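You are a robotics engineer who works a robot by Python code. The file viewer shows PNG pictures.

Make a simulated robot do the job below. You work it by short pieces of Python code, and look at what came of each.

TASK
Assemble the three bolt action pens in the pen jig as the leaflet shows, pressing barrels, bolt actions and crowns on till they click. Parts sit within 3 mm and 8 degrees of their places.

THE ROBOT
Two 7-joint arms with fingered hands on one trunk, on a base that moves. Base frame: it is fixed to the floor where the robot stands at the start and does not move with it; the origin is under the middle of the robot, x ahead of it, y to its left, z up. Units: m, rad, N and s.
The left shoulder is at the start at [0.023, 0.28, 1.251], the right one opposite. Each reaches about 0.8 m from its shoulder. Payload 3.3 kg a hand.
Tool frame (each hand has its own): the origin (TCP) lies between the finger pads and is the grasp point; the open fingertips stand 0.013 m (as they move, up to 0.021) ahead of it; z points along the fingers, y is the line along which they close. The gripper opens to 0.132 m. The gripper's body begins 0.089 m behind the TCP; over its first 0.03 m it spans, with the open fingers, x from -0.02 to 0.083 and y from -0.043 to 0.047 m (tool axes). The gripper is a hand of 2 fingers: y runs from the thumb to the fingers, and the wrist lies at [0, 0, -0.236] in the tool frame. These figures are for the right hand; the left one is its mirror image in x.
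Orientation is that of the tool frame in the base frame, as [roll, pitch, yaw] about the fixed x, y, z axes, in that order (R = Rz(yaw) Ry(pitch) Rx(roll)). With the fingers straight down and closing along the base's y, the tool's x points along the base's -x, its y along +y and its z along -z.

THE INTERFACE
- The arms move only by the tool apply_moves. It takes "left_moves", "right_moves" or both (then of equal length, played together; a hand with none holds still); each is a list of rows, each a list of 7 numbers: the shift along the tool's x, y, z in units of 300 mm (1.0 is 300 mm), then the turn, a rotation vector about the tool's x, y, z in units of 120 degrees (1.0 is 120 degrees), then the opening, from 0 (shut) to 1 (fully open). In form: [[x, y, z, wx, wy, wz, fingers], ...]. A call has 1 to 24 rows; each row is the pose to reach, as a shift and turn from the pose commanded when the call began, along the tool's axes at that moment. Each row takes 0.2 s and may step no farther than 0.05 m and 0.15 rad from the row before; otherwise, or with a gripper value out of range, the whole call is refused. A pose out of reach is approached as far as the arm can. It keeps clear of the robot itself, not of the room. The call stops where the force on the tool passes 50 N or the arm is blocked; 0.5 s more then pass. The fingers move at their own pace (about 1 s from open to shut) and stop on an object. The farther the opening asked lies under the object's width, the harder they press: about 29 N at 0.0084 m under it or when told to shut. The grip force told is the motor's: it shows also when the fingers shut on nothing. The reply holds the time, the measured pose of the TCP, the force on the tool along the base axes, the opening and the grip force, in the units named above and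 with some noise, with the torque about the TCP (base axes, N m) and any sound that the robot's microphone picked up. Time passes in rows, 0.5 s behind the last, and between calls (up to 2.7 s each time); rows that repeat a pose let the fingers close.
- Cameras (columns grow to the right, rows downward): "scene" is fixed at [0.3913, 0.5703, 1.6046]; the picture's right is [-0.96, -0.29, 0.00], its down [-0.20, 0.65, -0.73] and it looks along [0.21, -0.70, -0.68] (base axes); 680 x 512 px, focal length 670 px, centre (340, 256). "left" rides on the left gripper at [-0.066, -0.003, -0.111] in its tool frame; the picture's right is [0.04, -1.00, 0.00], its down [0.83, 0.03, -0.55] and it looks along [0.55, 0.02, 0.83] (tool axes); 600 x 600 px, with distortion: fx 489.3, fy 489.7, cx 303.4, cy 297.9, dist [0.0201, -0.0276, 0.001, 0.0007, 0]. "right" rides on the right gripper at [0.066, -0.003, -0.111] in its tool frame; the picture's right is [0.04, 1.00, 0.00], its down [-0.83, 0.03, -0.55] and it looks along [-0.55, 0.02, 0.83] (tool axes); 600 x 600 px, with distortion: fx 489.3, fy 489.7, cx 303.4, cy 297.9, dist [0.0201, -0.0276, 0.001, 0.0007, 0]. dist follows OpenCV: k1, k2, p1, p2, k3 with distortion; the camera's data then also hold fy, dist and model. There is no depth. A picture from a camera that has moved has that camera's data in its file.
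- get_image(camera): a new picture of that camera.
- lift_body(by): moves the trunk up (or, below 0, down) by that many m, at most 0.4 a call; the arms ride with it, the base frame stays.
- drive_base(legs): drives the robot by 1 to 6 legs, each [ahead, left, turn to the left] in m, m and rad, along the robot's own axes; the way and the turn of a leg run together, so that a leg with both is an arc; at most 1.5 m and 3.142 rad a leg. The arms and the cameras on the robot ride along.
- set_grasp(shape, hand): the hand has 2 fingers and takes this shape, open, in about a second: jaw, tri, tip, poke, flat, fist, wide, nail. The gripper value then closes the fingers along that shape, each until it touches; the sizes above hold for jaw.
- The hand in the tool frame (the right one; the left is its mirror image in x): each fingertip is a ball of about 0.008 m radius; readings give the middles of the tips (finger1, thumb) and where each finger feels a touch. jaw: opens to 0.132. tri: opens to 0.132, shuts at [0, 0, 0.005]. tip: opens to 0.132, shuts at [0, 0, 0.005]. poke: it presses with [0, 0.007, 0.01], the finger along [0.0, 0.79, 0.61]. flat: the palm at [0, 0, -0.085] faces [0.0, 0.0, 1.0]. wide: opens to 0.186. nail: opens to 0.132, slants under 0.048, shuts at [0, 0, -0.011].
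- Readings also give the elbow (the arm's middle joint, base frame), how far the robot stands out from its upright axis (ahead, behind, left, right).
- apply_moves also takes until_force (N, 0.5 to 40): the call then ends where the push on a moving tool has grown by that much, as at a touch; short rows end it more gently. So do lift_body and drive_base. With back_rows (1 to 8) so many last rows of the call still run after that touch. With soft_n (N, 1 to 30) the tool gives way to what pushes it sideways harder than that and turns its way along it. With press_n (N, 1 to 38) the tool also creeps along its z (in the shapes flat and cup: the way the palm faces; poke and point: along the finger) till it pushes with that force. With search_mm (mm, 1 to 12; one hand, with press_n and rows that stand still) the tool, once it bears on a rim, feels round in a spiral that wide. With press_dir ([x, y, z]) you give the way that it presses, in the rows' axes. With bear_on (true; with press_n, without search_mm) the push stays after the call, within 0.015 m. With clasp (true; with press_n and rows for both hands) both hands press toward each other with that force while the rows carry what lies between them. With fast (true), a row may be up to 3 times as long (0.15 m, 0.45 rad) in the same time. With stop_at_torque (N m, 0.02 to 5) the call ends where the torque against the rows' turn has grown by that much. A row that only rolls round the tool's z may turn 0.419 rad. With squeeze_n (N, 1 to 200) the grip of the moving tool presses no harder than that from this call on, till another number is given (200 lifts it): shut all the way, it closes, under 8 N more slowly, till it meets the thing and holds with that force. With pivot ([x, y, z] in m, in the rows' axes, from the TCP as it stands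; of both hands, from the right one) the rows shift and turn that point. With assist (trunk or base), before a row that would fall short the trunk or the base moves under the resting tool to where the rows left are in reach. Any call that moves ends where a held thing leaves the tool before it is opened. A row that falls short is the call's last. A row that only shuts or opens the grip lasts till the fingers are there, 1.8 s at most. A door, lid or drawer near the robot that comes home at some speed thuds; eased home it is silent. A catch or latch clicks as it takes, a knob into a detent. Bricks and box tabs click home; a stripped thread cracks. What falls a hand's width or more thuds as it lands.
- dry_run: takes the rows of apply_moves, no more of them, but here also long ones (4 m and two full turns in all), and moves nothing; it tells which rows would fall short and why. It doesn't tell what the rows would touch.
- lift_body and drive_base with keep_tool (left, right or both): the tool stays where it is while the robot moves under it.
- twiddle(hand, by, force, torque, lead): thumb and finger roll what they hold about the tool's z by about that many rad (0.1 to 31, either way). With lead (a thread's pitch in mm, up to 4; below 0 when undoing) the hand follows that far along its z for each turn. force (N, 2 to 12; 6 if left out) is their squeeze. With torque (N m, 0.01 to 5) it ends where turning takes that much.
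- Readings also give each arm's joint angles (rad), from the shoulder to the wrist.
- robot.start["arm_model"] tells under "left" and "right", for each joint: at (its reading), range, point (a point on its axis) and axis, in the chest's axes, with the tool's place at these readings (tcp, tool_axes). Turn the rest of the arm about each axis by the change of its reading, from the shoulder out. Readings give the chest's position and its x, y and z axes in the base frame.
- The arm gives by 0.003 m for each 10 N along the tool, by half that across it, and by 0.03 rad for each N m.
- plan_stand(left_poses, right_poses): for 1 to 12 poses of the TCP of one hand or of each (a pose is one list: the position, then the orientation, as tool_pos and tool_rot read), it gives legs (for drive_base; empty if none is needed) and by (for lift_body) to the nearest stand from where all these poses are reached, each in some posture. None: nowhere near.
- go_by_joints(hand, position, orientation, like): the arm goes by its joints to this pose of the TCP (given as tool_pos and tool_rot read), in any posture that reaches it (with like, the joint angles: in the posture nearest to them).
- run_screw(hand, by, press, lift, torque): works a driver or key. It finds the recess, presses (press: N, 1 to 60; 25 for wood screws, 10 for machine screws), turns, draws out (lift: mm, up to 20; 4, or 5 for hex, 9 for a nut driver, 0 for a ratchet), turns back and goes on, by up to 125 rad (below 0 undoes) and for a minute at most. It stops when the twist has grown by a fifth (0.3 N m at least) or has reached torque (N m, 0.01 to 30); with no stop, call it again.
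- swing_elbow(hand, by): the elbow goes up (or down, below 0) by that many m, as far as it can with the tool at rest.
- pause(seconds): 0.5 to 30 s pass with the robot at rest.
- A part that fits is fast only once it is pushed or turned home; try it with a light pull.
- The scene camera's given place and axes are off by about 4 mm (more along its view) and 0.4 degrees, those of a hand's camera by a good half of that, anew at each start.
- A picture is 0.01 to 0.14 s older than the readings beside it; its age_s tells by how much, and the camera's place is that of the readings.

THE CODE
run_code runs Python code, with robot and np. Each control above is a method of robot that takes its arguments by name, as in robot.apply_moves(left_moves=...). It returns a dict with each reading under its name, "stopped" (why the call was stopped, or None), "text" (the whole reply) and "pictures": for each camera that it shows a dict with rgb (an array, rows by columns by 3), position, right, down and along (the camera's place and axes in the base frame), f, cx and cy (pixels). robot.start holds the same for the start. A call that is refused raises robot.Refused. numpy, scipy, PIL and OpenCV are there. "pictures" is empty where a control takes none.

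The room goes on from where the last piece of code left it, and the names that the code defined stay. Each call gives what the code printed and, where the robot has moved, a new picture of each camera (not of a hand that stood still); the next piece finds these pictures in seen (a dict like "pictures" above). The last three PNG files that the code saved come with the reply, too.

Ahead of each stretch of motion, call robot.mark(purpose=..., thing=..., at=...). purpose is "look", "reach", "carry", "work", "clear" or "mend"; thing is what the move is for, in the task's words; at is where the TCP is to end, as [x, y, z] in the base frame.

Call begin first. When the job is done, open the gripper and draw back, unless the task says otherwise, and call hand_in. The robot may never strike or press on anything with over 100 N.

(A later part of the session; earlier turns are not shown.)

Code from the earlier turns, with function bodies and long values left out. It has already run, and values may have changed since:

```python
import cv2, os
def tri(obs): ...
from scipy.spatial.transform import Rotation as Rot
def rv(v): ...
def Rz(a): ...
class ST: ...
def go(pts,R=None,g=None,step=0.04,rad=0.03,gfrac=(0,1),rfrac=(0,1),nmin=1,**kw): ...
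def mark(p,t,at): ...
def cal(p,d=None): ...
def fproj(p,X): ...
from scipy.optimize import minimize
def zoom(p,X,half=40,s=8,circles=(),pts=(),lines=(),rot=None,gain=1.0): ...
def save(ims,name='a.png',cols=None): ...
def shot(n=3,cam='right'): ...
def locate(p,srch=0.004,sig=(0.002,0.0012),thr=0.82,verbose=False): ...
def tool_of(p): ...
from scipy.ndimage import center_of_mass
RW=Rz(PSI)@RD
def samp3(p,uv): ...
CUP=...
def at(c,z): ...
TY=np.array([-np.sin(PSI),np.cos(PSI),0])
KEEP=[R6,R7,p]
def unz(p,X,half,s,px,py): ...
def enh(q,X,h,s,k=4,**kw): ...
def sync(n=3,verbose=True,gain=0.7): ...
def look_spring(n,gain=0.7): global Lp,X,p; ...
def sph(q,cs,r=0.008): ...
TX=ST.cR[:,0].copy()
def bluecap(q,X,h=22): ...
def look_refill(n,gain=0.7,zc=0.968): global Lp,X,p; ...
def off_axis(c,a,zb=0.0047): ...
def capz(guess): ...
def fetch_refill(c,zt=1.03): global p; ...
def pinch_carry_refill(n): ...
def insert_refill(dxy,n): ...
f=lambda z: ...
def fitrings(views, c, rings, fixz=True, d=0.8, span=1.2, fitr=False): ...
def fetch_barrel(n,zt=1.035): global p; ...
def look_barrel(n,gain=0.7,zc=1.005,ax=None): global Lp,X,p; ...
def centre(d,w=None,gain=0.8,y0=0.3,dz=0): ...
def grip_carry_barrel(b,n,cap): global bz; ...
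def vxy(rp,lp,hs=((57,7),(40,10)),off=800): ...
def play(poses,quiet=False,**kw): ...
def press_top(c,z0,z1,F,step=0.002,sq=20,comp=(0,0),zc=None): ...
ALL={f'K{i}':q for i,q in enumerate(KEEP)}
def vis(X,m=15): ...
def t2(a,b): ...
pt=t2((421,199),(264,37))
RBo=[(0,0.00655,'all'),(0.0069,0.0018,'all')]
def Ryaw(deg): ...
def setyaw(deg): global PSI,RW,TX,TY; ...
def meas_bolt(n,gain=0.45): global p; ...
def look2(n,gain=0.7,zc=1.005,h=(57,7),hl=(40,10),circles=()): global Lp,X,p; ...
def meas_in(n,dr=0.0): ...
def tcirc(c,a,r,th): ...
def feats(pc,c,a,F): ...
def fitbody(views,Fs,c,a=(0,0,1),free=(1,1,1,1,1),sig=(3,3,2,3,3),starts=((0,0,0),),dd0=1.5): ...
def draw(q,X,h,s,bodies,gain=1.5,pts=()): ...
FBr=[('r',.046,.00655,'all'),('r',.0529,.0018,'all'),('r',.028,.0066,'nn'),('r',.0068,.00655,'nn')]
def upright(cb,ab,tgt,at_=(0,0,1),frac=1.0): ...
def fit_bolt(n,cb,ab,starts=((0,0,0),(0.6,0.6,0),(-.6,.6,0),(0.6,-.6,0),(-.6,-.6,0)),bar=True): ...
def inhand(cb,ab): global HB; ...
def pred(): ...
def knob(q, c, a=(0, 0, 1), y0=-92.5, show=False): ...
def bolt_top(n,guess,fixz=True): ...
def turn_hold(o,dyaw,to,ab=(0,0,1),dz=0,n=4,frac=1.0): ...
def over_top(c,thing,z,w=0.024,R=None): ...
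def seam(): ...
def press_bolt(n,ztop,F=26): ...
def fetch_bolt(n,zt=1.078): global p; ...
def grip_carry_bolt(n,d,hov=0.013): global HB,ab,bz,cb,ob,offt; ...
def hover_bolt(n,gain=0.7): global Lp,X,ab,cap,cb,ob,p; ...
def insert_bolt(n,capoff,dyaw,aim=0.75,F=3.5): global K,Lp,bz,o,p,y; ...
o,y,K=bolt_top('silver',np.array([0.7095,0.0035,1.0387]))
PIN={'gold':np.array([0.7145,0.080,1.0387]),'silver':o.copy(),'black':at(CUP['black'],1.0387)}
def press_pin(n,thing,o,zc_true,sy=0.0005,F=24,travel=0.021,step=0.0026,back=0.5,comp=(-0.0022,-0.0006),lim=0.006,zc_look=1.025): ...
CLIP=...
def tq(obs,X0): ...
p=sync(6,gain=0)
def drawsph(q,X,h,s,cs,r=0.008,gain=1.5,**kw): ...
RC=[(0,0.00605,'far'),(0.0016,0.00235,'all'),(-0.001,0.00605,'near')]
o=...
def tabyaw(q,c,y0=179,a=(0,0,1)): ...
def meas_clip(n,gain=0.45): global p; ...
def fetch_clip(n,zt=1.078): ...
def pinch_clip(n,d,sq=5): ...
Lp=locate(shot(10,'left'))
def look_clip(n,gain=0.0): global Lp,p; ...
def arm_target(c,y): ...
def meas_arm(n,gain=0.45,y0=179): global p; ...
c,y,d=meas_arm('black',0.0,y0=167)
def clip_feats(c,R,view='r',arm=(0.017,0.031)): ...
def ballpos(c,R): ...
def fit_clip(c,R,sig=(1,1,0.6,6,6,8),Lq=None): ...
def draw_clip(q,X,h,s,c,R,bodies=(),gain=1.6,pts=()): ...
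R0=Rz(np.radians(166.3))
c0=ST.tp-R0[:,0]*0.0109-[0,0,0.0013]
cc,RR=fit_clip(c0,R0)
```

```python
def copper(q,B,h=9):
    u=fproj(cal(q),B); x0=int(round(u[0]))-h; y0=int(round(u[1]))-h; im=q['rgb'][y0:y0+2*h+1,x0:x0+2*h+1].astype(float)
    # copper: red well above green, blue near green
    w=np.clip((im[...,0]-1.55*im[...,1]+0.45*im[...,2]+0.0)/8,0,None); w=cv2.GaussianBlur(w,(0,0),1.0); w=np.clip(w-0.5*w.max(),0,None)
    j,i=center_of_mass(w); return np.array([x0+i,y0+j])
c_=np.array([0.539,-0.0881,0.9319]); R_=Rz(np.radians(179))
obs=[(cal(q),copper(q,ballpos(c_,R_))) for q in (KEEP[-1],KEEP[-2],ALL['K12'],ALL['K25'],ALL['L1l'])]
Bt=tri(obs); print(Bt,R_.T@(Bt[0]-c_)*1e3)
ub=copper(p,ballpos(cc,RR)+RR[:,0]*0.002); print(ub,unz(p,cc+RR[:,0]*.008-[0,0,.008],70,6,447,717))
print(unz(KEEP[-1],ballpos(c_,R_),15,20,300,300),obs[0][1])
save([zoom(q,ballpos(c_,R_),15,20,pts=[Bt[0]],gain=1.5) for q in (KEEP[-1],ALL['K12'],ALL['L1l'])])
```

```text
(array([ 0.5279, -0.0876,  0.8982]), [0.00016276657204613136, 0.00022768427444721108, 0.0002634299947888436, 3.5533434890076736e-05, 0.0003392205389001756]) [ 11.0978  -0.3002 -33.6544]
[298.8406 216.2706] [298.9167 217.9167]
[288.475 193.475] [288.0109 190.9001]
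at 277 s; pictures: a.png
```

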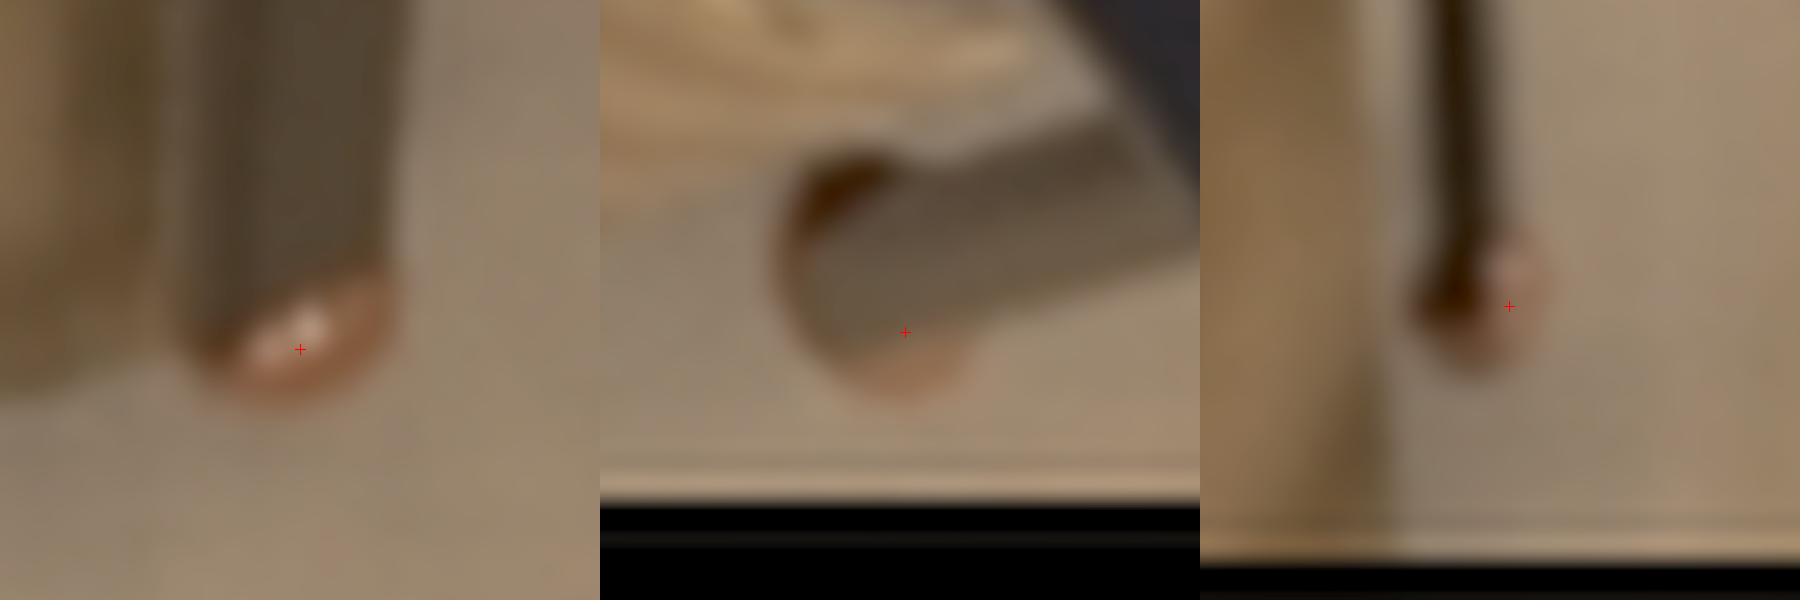

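```python
def ballpos(c,R): return c+R[:,0]*0.0111-R[:,2]*0.03365
def fit_clip(c,R,sig=(1,1,0.5,6,6,8),ub=None):
    pc=cal(p); c=np.array(c,float)
    if ub is None: ub=copper(p,ballpos(c,R),12); ub=copper(p,c+0*c+(ballpos(c,R)-c),12)
    def un(x): return c+x[:3]*1e-3, rv(np.radians(x[3:]))@R
    def cost(x,dd):
        cc,RR=un(x); t=0
        for P_,Q_ in clip_feats(cc,RR):
            u=fproj(pc,P_); tg=fproj(pc,Q_)-u; n=np.stack([tg[:,1],-tg[:,0]],-1); n/=np.linalg.norm(n,axis=1)[:,None]
            t+=np.sqrt(np.linalg.norm(samp3(p,u+dd*n)-samp3(p,u-dd*n),axis=1)+1).sum()/20
        return -t+0.5*np.sum((x/np.array(sig))**2)+1.5*np.sqrt(np.sum((fproj(pc,ballpos(cc,RR))-ub)**2)+1)
    best=None; S0=np.diag([.4,.4,.4,1.5,1.5,2])
    for s0 in [np.zeros(6)]+[np.r_[i,j,0,0,0,0] for i in (-.7,.7) for j in (-.7,.7)]:
        s=minimize(cost,s0,args=(1.6,),method='Nelder-Mead',options=dict(initial_simplex=s0+np.vstack([np.zeros(6),S0]),xatol=0.03,fatol=1e-2,maxfev=350))
        if best is None or s.fun<best.fun: best=s
    s=minimize(cost,best.x,args=(0.8,),method='Nelder-Mead',options=dict(initial_simplex=best.x+np.vstack([np.zeros(6),S0*0.3]),xatol=0.01,fatol=1e-4,maxfev=900))
    cc,RR=un(s.x); Rt=tool_of(p)[1]
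    print('clip',cc,'yaw',np.degrees(np.arctan2(RR[1,0],RR[0,0])).round(1),'up',RR[:,2].round(3),'score',round(-s.fun,1),'pinch in tool',(Rt.T@(cc+RR[:,0]*0.0102-RR[:,2]*0.0044-ST.tp)*1e3).round(2))
    global HC; HC=(Rt.T@(cc-ST.tp),Rt.T@RR)
    return cc,RR
def predc():
    Rt=tool_of(p)[1]; return ST.tp+Rt@HC[0],Rt@HC[1]
def hand_for(c,R):
    # true hand pose that puts the clip at c,R -> command pose
    Rt=R@HC[1].T; E=ST.cR@tool_of(p)[1].T
    return np.array(c)-Rt@HC[0], rv(0.5*Rot.from_matrix(E).as_rotvec())@Rt
cc,RR=fit_clip(c0,R0)
RJ=Rz(np.radians(177.45)); ZF=1.0386
def carry_clip(n):
    global p,Lp,cc,RR,o,y,K
    t,R=hand_for(at(PIN[n],ZF+0.0069+0.0015+0.005)+0.025*RJ[:,0],RJ)
    mark('carry',n+' clip',hand_for(at(CUP[n],ZF+0.0025),RJ)[0])
    go([at(ST.cp,1.01),t+[-0.04,0,0.004],t],R=R,rad=0.035,step=0.03,nmin=12,rfrac=(0.25,0.85))
    look_pen(n,0.7)
def look_pen(n,gain,fitpen=True):
    global p,Lp,cc,RR,o,y,K,ax_
    p=sync(4,gain=gain); Lp=locate(shot(8,'left'))
    cc,RR=fit_clip(*predc())
    if fitpen:
        o=fitrings([p],at(PIN[n],ZF),RBo,span=2.0)[0]; o=fitrings([p],o,RBo,span=0.5)[0]; ax_=(o-at(CUP[n],0.918)); ax_/=np.linalg.norm(ax_); y,K=knob(p,o,ax_); PIN[n]=o
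        print('bolt top',o,'off axis',((o-CUP[n])[:2]*1e3).round(2),'knob',y)
    Xm=(o+cc)/2; B=[(o-ax_*0.046,ax_,FBr[:2])]
    save([draw_clip(p,Xm-[0,0,0.004],85,5,cc,RR,B,pts=[K]),draw_clip(Lp,Xm-[0,0,.01],35,12,cc,RR,B)])
PIN['black']=np.array([0.7075,-0.0748,ZF])
carry_clip('black')
```

```text
clip [ 0.5375 -0.0878  0.9423] yaw 167.5 up [0.066 0.032 0.997] score 22.1 pinch in tool [-0.75  0.15  4.98]
t 279.8 pos [ 0.6715 -0.0741  1.0506] F [-0.6, -0.9, 0.3] T [0.0, 0.01, -0.01] w 0.0008 gf 3.0 stop None fingertips: [[-0.0005, 0.0064, 0.0048], [0.0005, -0.0093, 0.0043]] | touch: [[-0.001, 0.0023, 0.0054], [0.0, -0.002, 0.0049]]
 true tcp [ 0.6716 -0.0737  1.0511] vs cmd mm [ 0.29 -0.11 -1.42] rot err [ 1.9  1.8 -2.5] nf 13
clip [ 0.683  -0.0737  1.0507] yaw 178.4 up [0.005 0.004 1.   ] score 21.2 pinch in tool [-0.92  0.12  4.86]
bolt top [ 0.7057 -0.0739  1.0386] off axis [-2.84  5.67] knob -89.0
at 280 s; pictures: scene, right, a.png
```

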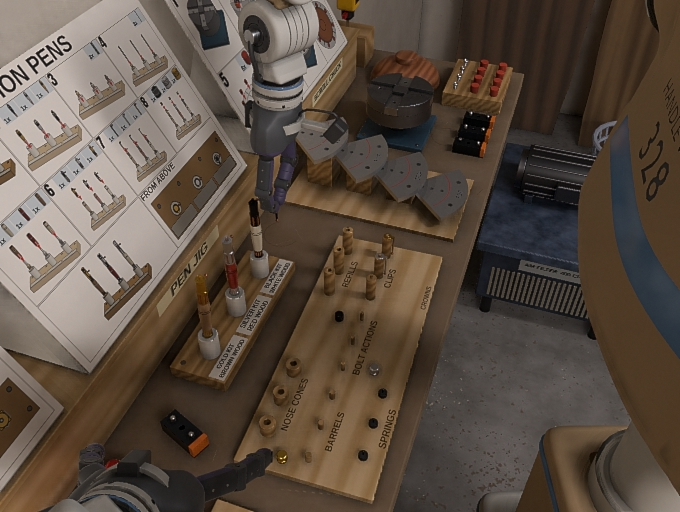

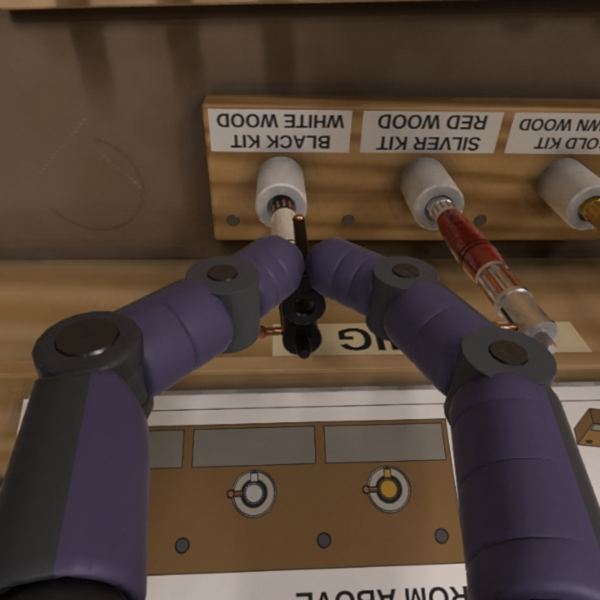

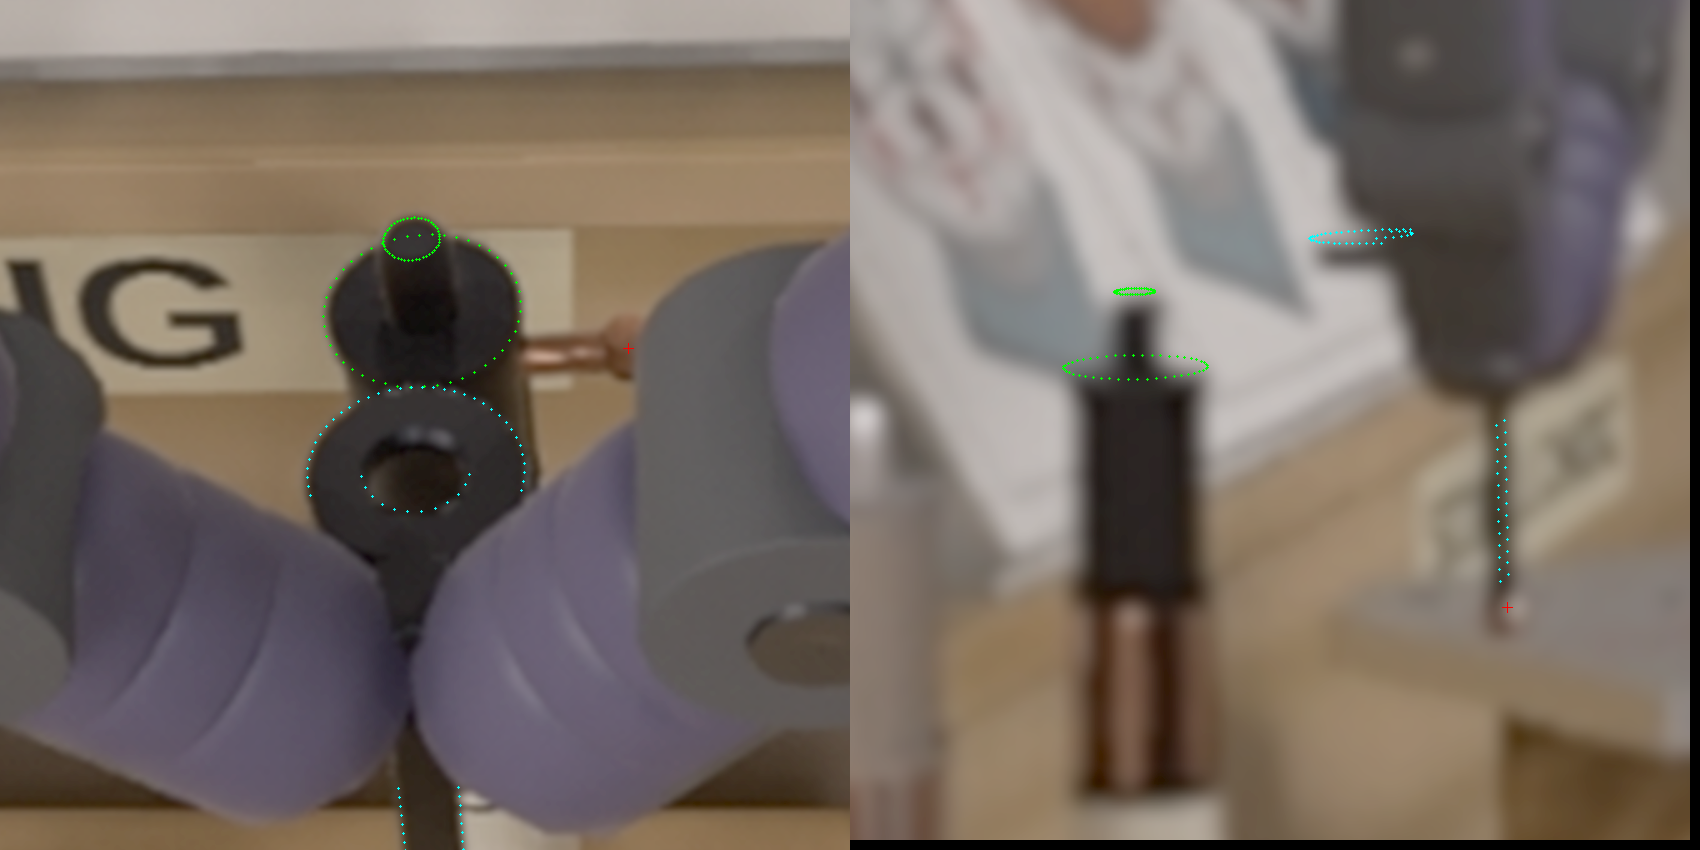

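```python
def over_stud(n,gap=0.002,bias=0.0003):
    global pt
    pt=o+ax_*0.0069; tg=pt+[0,0,gap+0.0015]+bias*RJ[:,0]; t=ST.tp+(tg-cc)
    mark('carry',n+' clip',t-[0,0,0.008])
    go([at(ST.cp+(t-ST.cp)*0.7,max(t[2]+0.001,ST.cp[2])),t],nmin=6,rad=0.005)
    look_stud(n,0.45)
def look_stud(n,gain):
    global p,Lp,cc,RR
    p=sync(4,gain=gain); Lp=locate(shot(8,'left')); cc,RR=fit_clip(*predc())
    print('ring - stud top mm',((cc-pt)*1e3).round(2))
    B=[(o-ax_*0.046,ax_,FBr[:2])]
    save([draw_clip(p,cc,42,10,cc,RR,B,gain=2.2),draw_clip(Lp,cc-[0,0,.012],26,16,cc,RR,B)])
over_stud('black')
```

```text
t 281.3 pos [ 0.6946 -0.0759  1.0501] F [-0.2, -0.2, -0.4] T [-0.01, -0.03, 0.02] w 0.0008 gf 2.8 stop None fingertips: [[-0.0005, 0.0064, 0.0048], [0.0005, -0.0093, 0.0043]] | touch: [[-0.0001, 0.0013, 0.0049], [0.0003, -0.002, 0.0049]]
 true tcp [ 0.6954 -0.0754  1.0503] vs cmd mm [ 1.63 -1.75  0.88] rot err [ 3.1  5.9 -0.4] nf 10
clip [ 0.7067 -0.0754  1.0498] yaw 176.5 up [0.028 0.001 1.   ] score 25.1 pinch in tool [-0.77  0.4   4.68]
ring - stud top mm [ 1.25 -1.78  4.31]
at 281 s; pictures: scene, right, a.png
```

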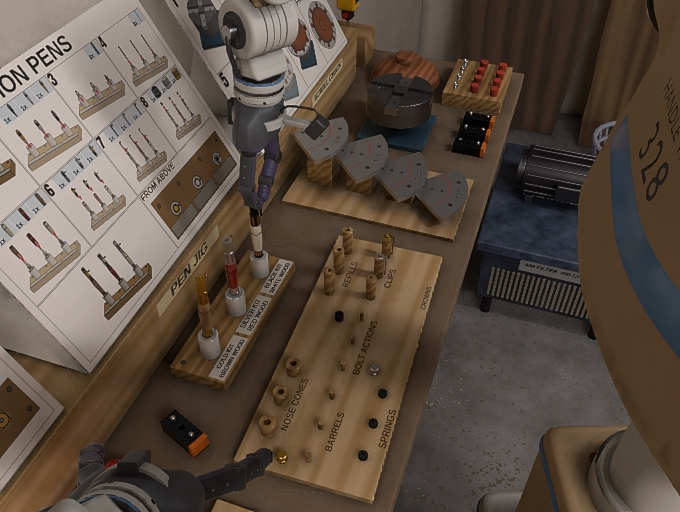

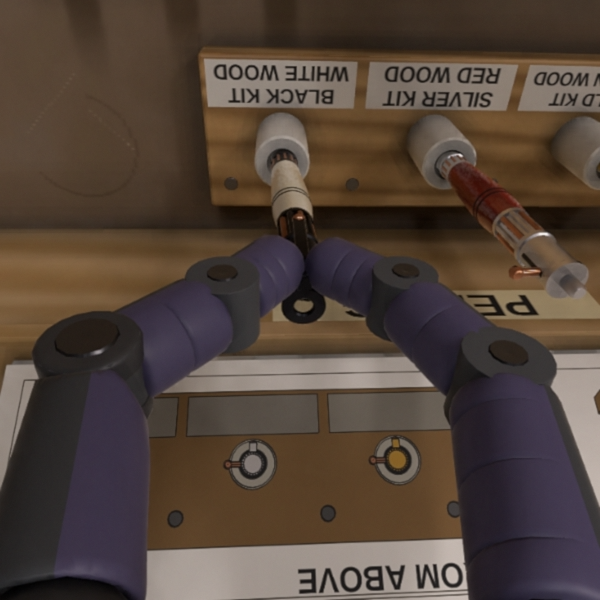

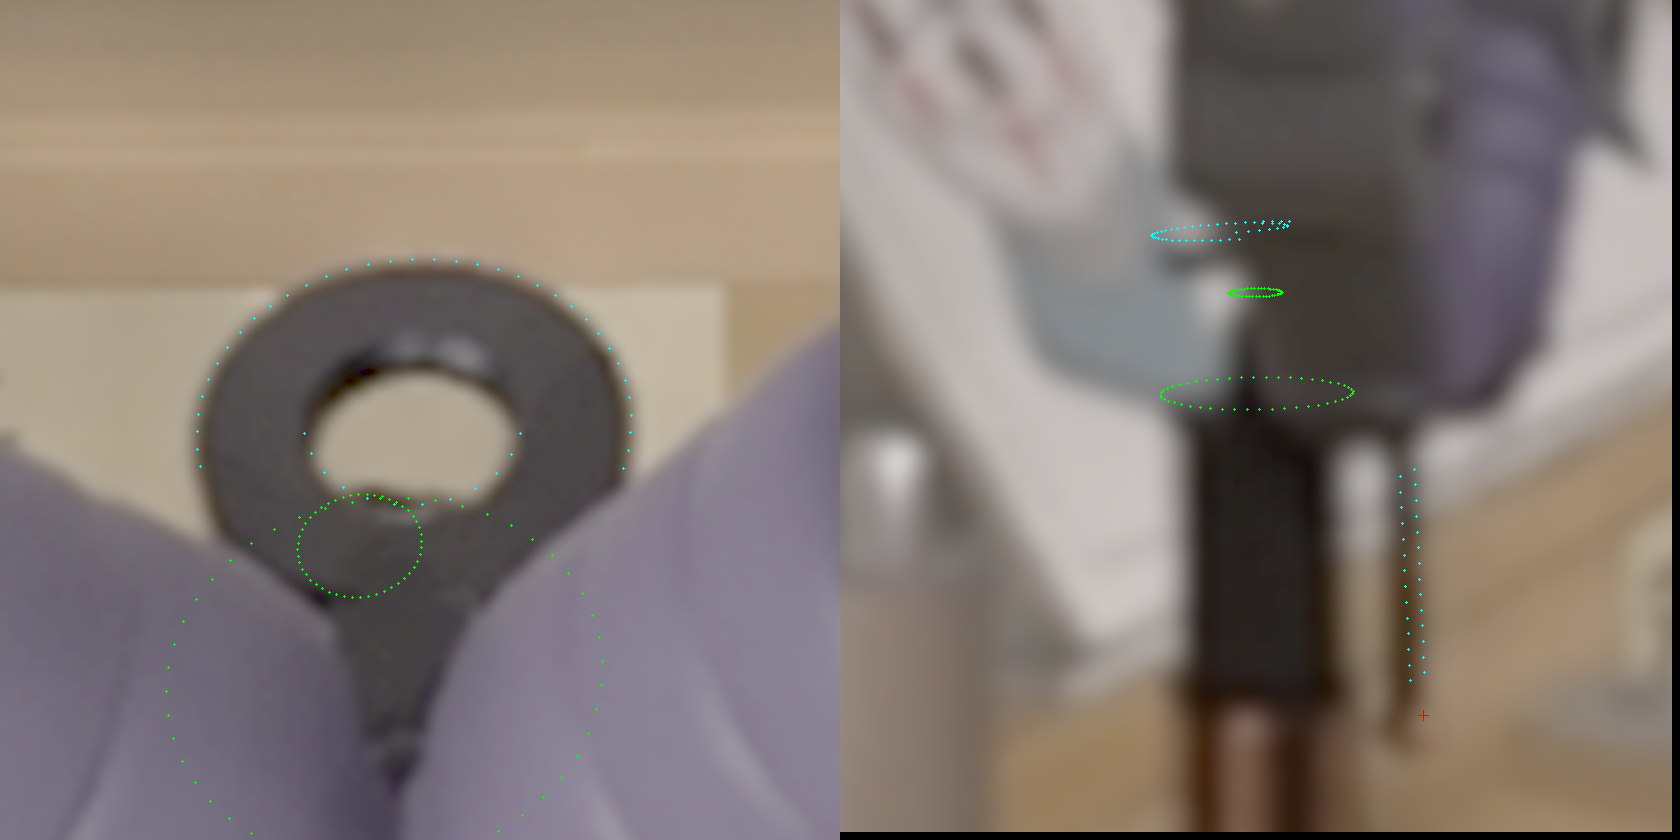

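```python
def nudge(n,gap=0.0005,bias=0.0003,gain=0.8):
    e=pt+[0,0,gap+0.0015]+bias*RJ[:,0]-cc; t=ST.cp+e*np.array([gain,gain,1])
    r=play([(at(t,(ST.cp[2]+t[2])/2),ST.cR,0),(t,ST.cR,0)])
    look_stud(n,0.3)
nudge('black')
```

```text
t 282.2 pos [ 0.6943 -0.0745  1.0466] F [-0.7, 0.0, -0.2] T [-0.03, -0.04, -0.02] w 0.0008 gf 2.5 stop None fingertips: [[-0.0005, 0.0064, 0.0048], [0.0005, -0.0093, 0.0043]] | touch: [[0.0002, 0.002, 0.0049], [0.0, -0.0018, 0.0052]]
 true tcp [ 0.6947 -0.0737  1.0477] vs cmd mm [ 1.37 -0.79  0.15] rot err [ 3.7  3.4 -1.3] nf 10
clip [ 0.7058 -0.0738  1.0472] yaw 179.6 up [0.001 0.001 1.   ] score 23.9 pinch in tool [-0.74 -0.17  4.89]
ring - stud top mm [ 0.35 -0.18  1.7 ]
at 282 s; pictures: scene, a.png
```

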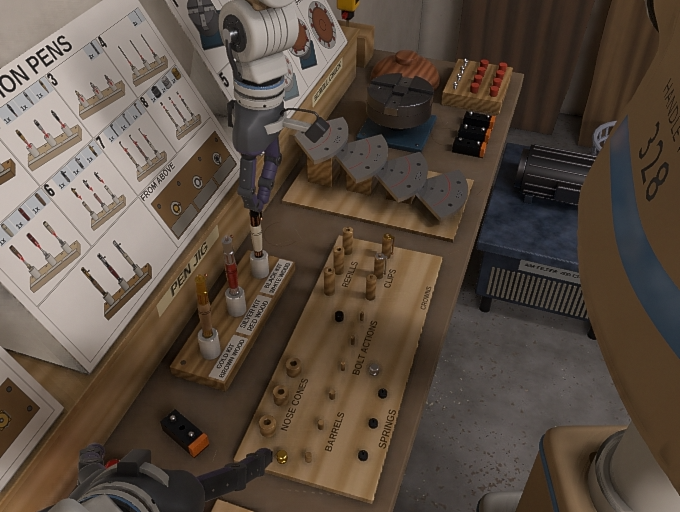

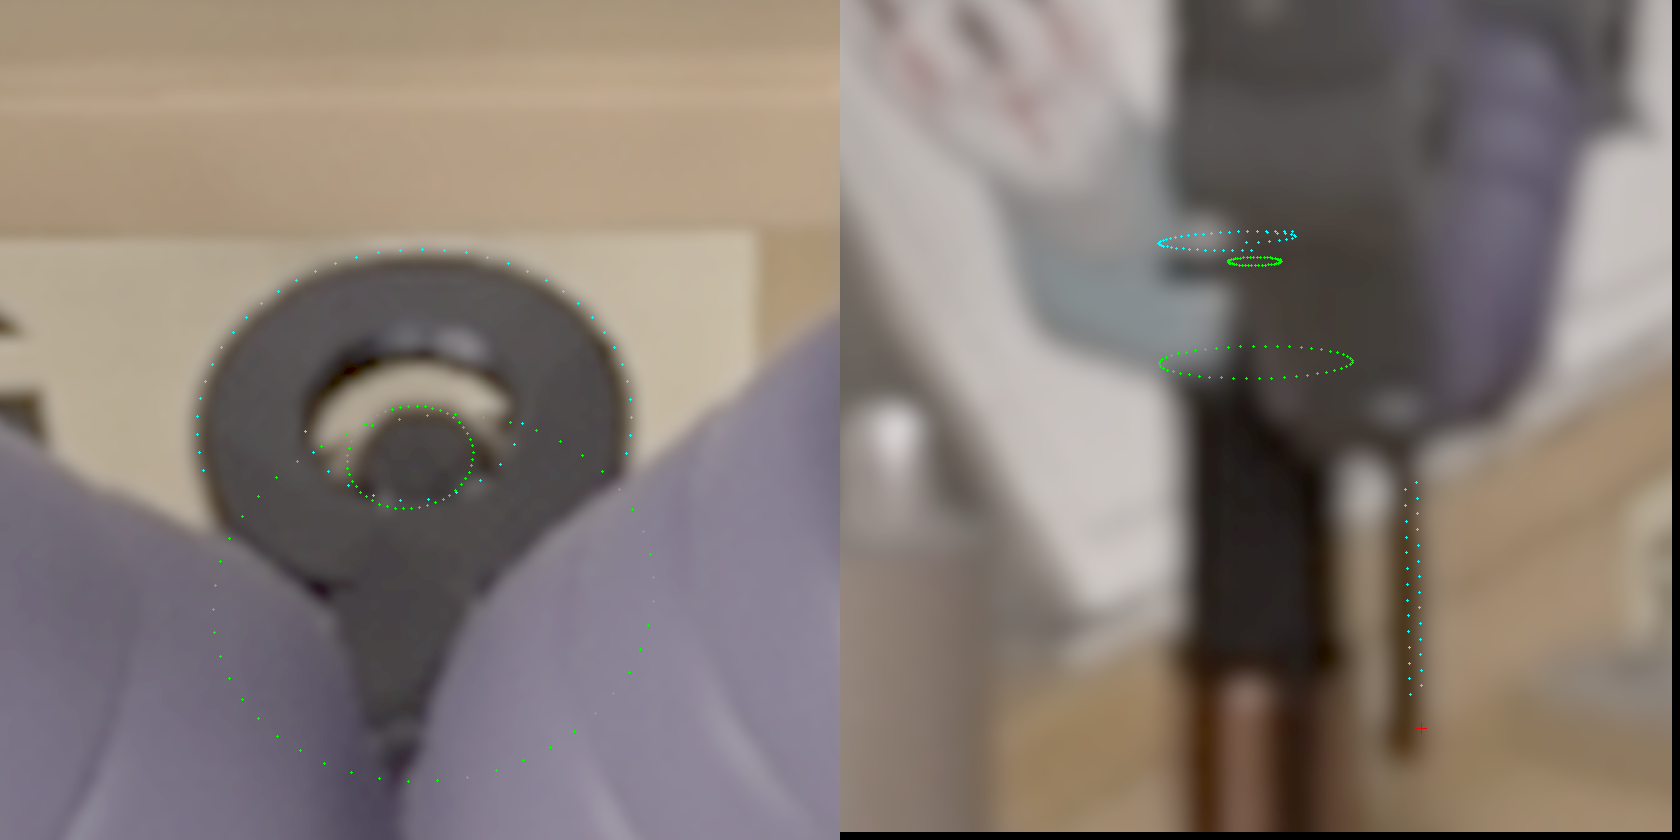

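```python
def slide(n,zt=ZF+0.0015+0.0012,back=0.0004):
    e=pt+back*RJ[:,0]-cc; dz=zt-cc[2]; c0=ST.cp.copy()
    r=play([(c0+np.array([0.6*e[0],0.6*e[1],0])*min(1,k/2)+[0,0,dz*k/5],ST.cR,0) for k in range(1,6)],until_force=3)
    look_stud(n,0.3)
slide('black')
```

```text
t 283.6 pos [ 0.6928 -0.0742  1.0426] F [0.9, 0.5, 0.1] T [-0.02, 0.05, 0.0] w 0.0008 gf 2.8 stop None fingertips: [[-0.0005, 0.0064, 0.0048], [0.0005, -0.0093, 0.0043]] | touch: [[0.0003, 0.0025, 0.0047], [0.0, -0.0013, 0.0053]]
 true tcp [ 0.6937 -0.0736  1.0424] vs cmd mm [ 0.43 -0.56  0.74] rot err [ 3.5  3.2 -1. ] nf 11
clip [ 0.7051 -0.0736  1.0421] yaw 175.7 up [-0.03   0.014  0.999] score 22.9 pinch in tool [-1.1   0.53  5.12]
ring - stud top mm [-0.39 -0.02 -3.4 ]
at 284 s; pictures: scene, right, a.png
```

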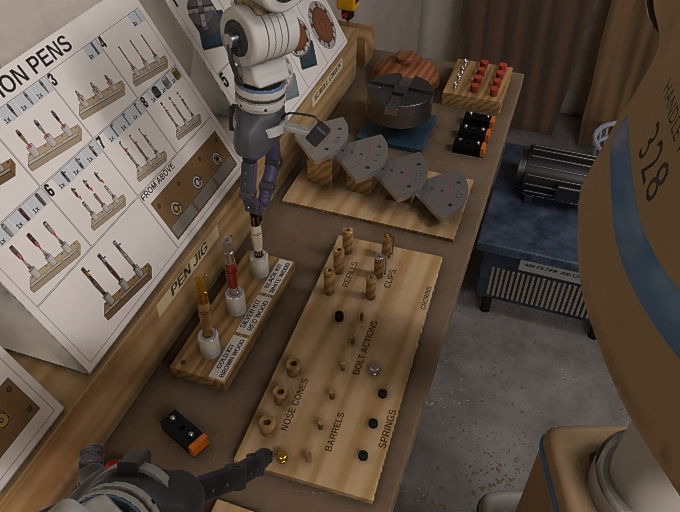

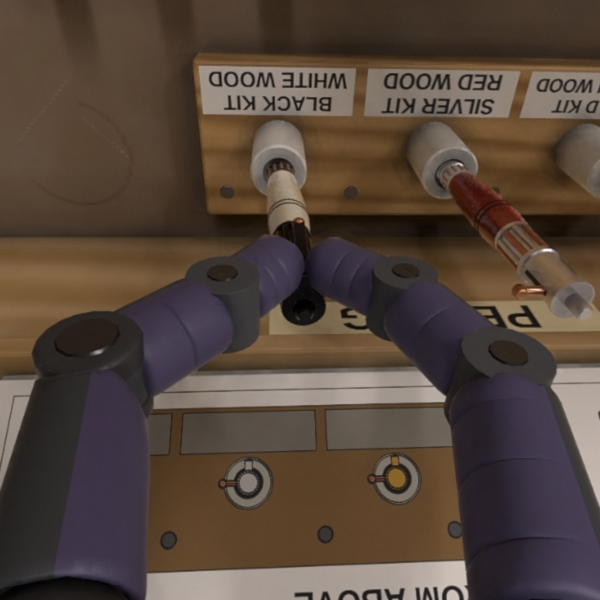

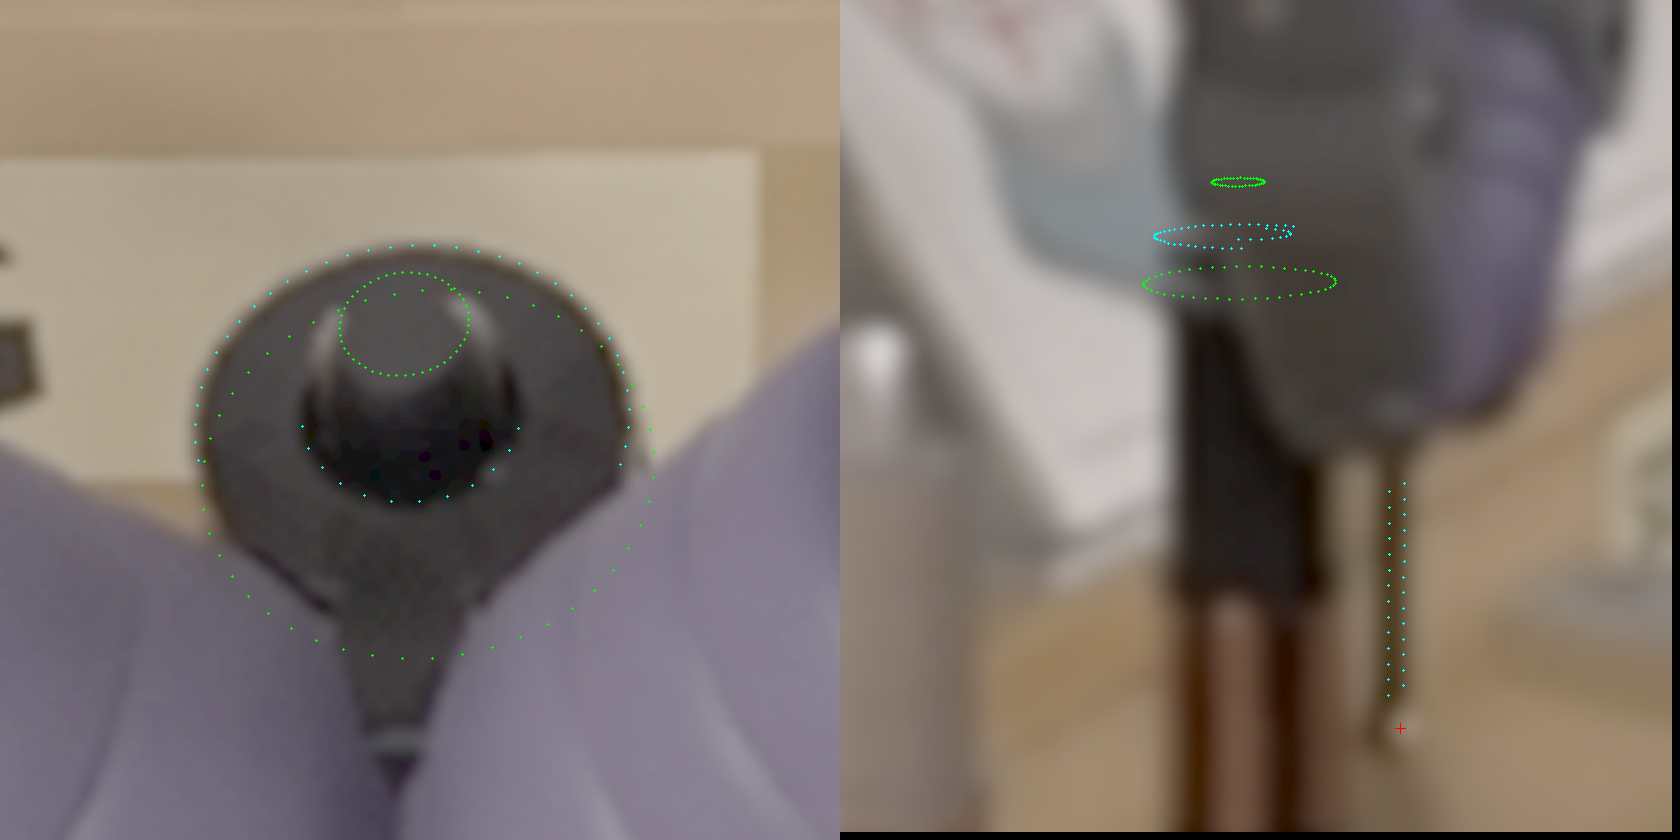

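```python
def drop_clip(n):
    global p,Lp
    c0=ST.cp+[0,0,min(0,ZF+0.0021-cc[2])]; e=RJ[:,0]; g=0.008/0.132
    mark('clear',n+' clip',c0+0.02*e+[0,0,0.012])
    r=play([(c0,ST.cR,0),(c0,ST.cR,g),(c0+0.001*e,ST.cR,g),(c0+0.005*e+[0,0,0.001],ST.cR,g),(c0+0.013*e+[0,0,0.005],ST.cR,g*1.5),(c0+0.02*e+[0,0,0.012],ST.cR,g*2)])
    return see_pen(n,0.6)
def see_pen(n,gain=0.0):
    global p,Lp
    p=sync(4,gain=gain); Lp=locate(shot(8,'left'))
    pt_=fitrings([p],at(PIN[n],ZF+0.0069),[(0,0.0018,'all'),(-0.0054,0.00615,'far')],span=1.5)[0]
    a_=pt_-at(CUP[n],0.918); a_/=np.linalg.norm(a_); o_=pt_-a_*0.0069; PIN[n]=o_
    rg=fitrings([p],o_+a_*0.0015,[(0,0.00615,'far')],span=0.5)[0]; ty,T_=tabyaw(p,rg,178,a_); y,K=knob(p,o_,a_)
    print('pen top',o_,'off axis',((o_-CUP[n])[:2]*1e3).round(2),'clip yaw',ty,'knob',y)
    save([zoom(p,o_-[0,0,.005],60,7,pts=[T_,K],circles=[(pt_,.0018),(rg,.00615)],gain=1.8),zoom(Lp,o_-[0,0,.012],26,16,gain=1.6)])
drop_clip('black')
```

```text
t 285.7 pos [ 0.6716 -0.0723  1.0535] F [-0.8, -0.5, 0.4] T [0.02, 0.01, 0.0] w 0.0157 gf 0.0 stop None fingertips: [[-0.0001, 0.0165, 0.0049], [0.0007, -0.017, 0.0041]]
 true tcp [ 0.6738 -0.0719  1.0527] vs cmd mm [0.44 0.44 0.23] rot err [ 3.   2.7 -2.6] nf 15
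pen top [ 0.7051 -0.0741  1.0386] off axis [-3.41  5.47] clip yaw 180.0 knob -89.25
at 286 s; pictures: scene, right, a.png
```

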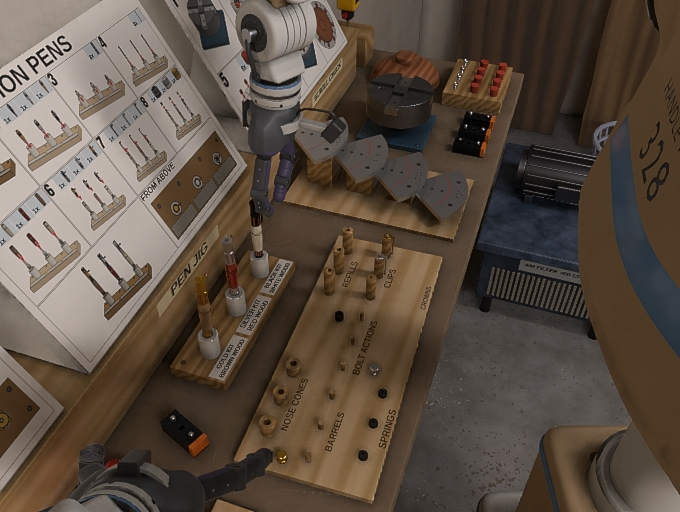

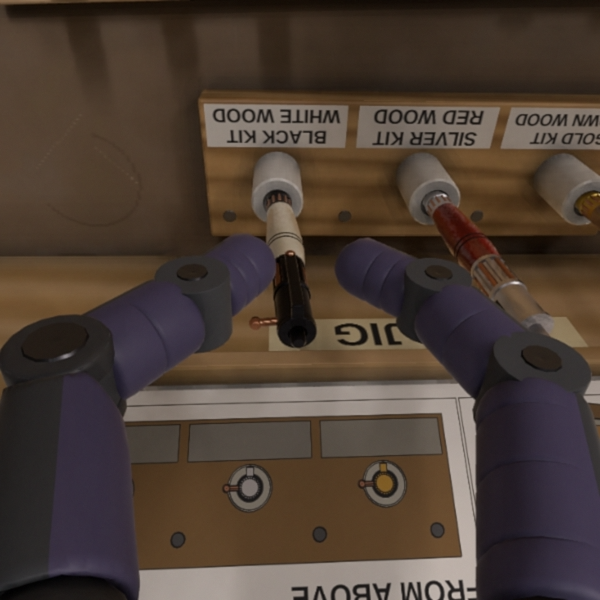

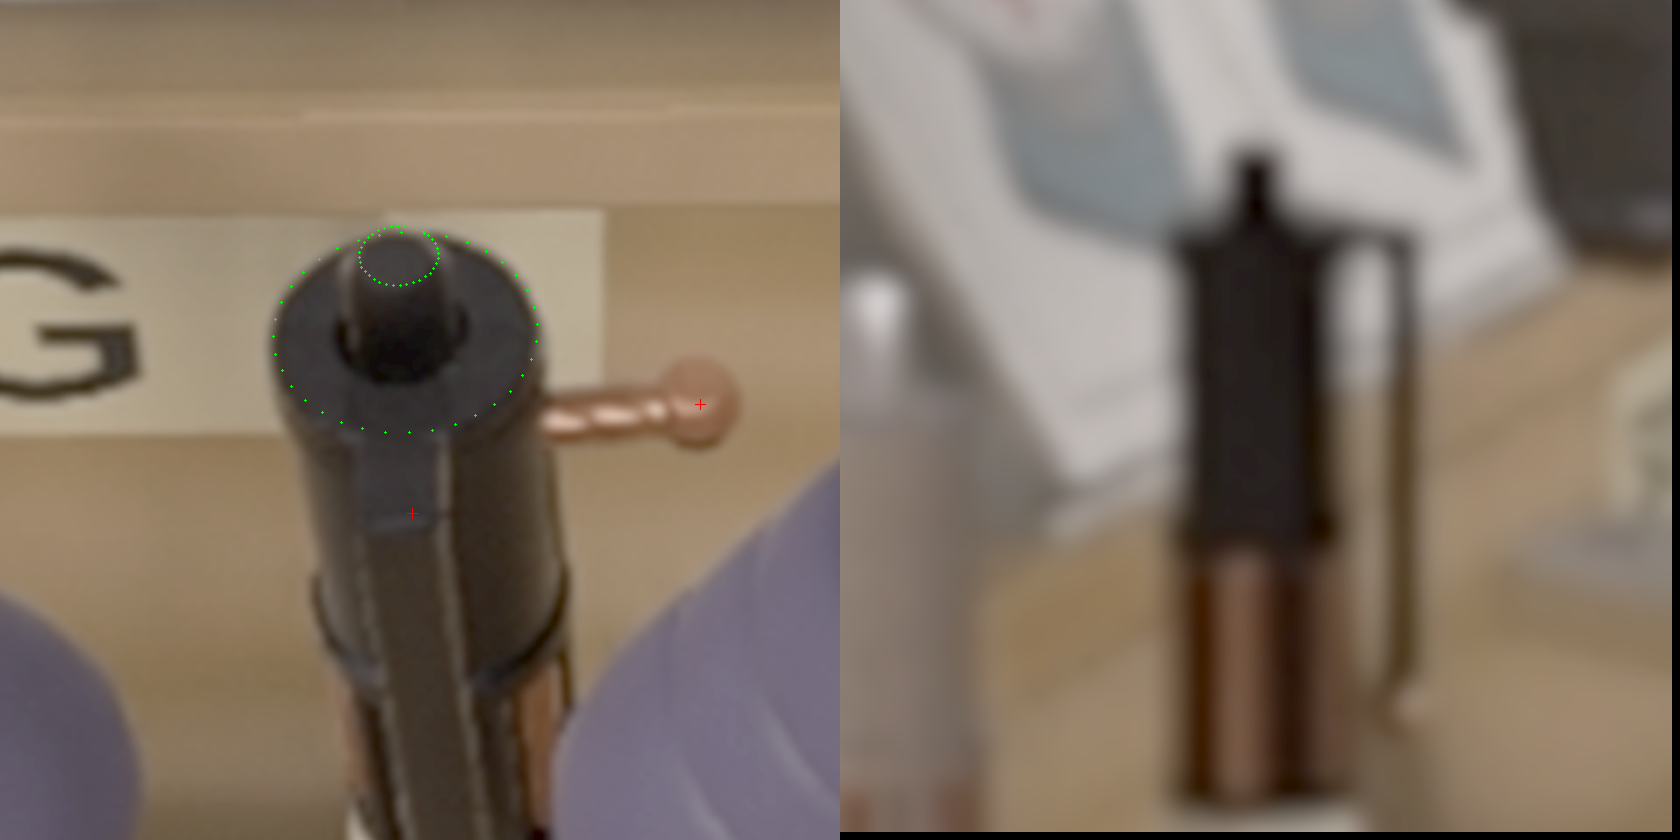

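```python
def fetch_arm(n):
    global c,y,d
    c=CLIP[n]; setyaw(-0.9); tg=lambda c:c+0.0101*TX-0.0004*TY
    mark('reach',n+' clip',at(tg(c),0.9328))
    go([at(tg(c),1.0),at(tg(c),0.952)],g=0.012/0.132,R=RW,rad=0.035,nmin=9)
    c,y,d=meas_arm(n,0.7); KEEP.append(p); c=fitrings([p],CLIP[n],RC[1:2],span=0.5)[0]; CLIP[n]=c
    setyaw(y-180)
    go([at(tg(c),0.944),at(tg(c),0.9328)],nmin=4,R=RW,g=0.009/0.132)
    c,y,d=meas_arm(n,0.45)
fetch_arm('silver')
```

```text
t 287.9 pos [ 0.5255 -0.1347  0.9511] F [0.5, -0.1, 0.7] T [0.01, -0.01, 0.01] w 0.0127 gf 0.1 stop None fingertips: [[0.0003, 0.0136, 0.005], [-0.0004, -0.015, 0.0034]]
 true tcp [ 0.5249 -0.1332  0.9509] vs cmd mm [-3.31  1.18 -1.1 ] rot err [10.4  3.2 -7.1] nf 7
post [ 0.5382 -0.1338  0.9319] ring shift -0.13 tab 178.5 corner in tool [-2.47 -0.57 23.4 ] tips radial 13.3
t 289.1 pos [ 0.5277 -0.1356  0.9325] F [-0.1, 0.2, -0.1] T [-0.03, -0.01, 0.04] w 0.0105 gf 3.2 stop None fingertips: [[0.0004, 0.0091, 0.0034], [0.0007, -0.0106, 0.0039]]
 true tcp [ 0.5268 -0.1341  0.9337] vs cmd mm [-1.33 -0.16  0.86] rot err [ 2.7  1.7 -3.3] nf 7
post [ 0.5382 -0.1342  0.9319] ring shift -0.17 tab 180.0 corner in tool [-0.65  0.07  6.16] tips radial 11.43
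at 289 s; pictures: scene, right, b.png
```

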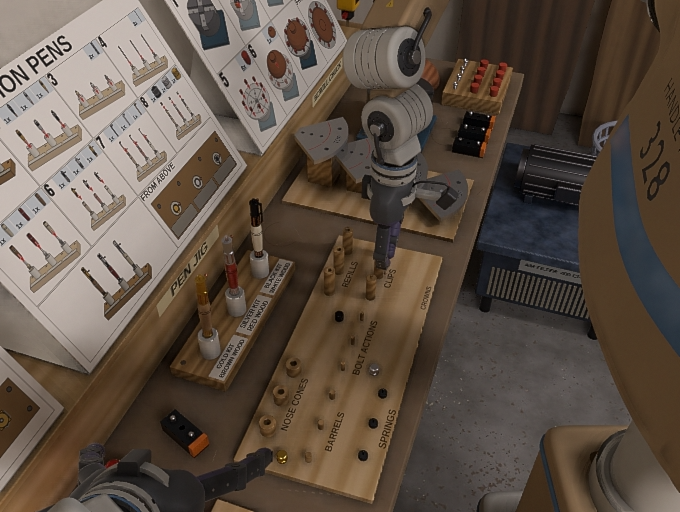

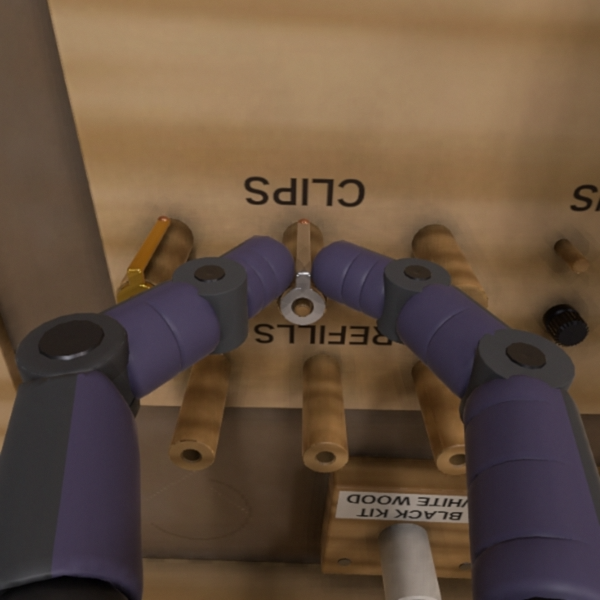

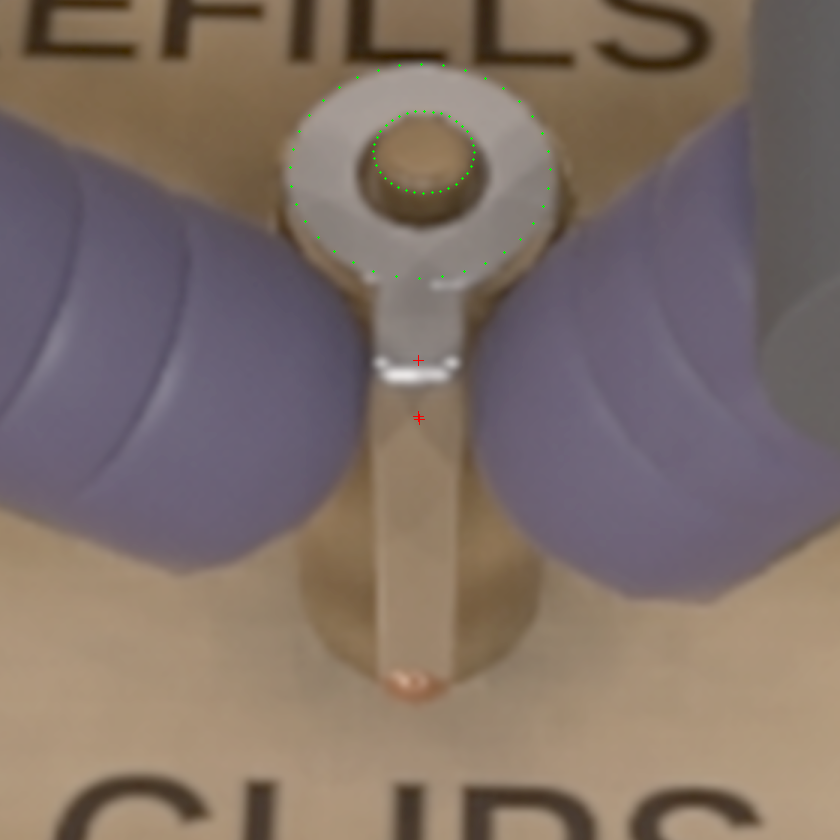

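```python
def pinch_arm(n,d):
    global c,y,d2
    e=np.array([d[0]-0.8,d[1]-0.4,d[2]-5.6])*1e-3; t=ST.cp+0.85*(ST.cR@e)
    r=play([(t,ST.cR,ST.g),(t,ST.cR,0.0)],squeeze_n=4)
    c,y,d2=meas_arm(n,0.0)
pinch_arm('silver',d)
```

```text
t 290.0 pos [ 0.5276 -0.1356  0.9339] F [-0.5, 0.2, 1.0] T [-0.01, -0.03, 0.03] w 0.0064 gf 3.0 stop None fingertips: [[-0.0001, 0.0083, 0.0043], [-0.0001, -0.0101, 0.0041]] | touch: [[-0.0036, 0.0045, 0.0038], [-0.0043, -0.0055, 0.0038]]
 true tcp [ 0.5273 -0.1339  0.9338] vs cmd mm [-1.41  0.44  1.06] rot err [ 3.9  3.4 -4.4] nf 4
post [ 0.5387 -0.1341  0.9319] ring shift -0.47 tab 178.25 corner in tool [-0.97  0.05  6.27] tips radial 11.45
at 290 s; pictures: scene, right, b.png
```

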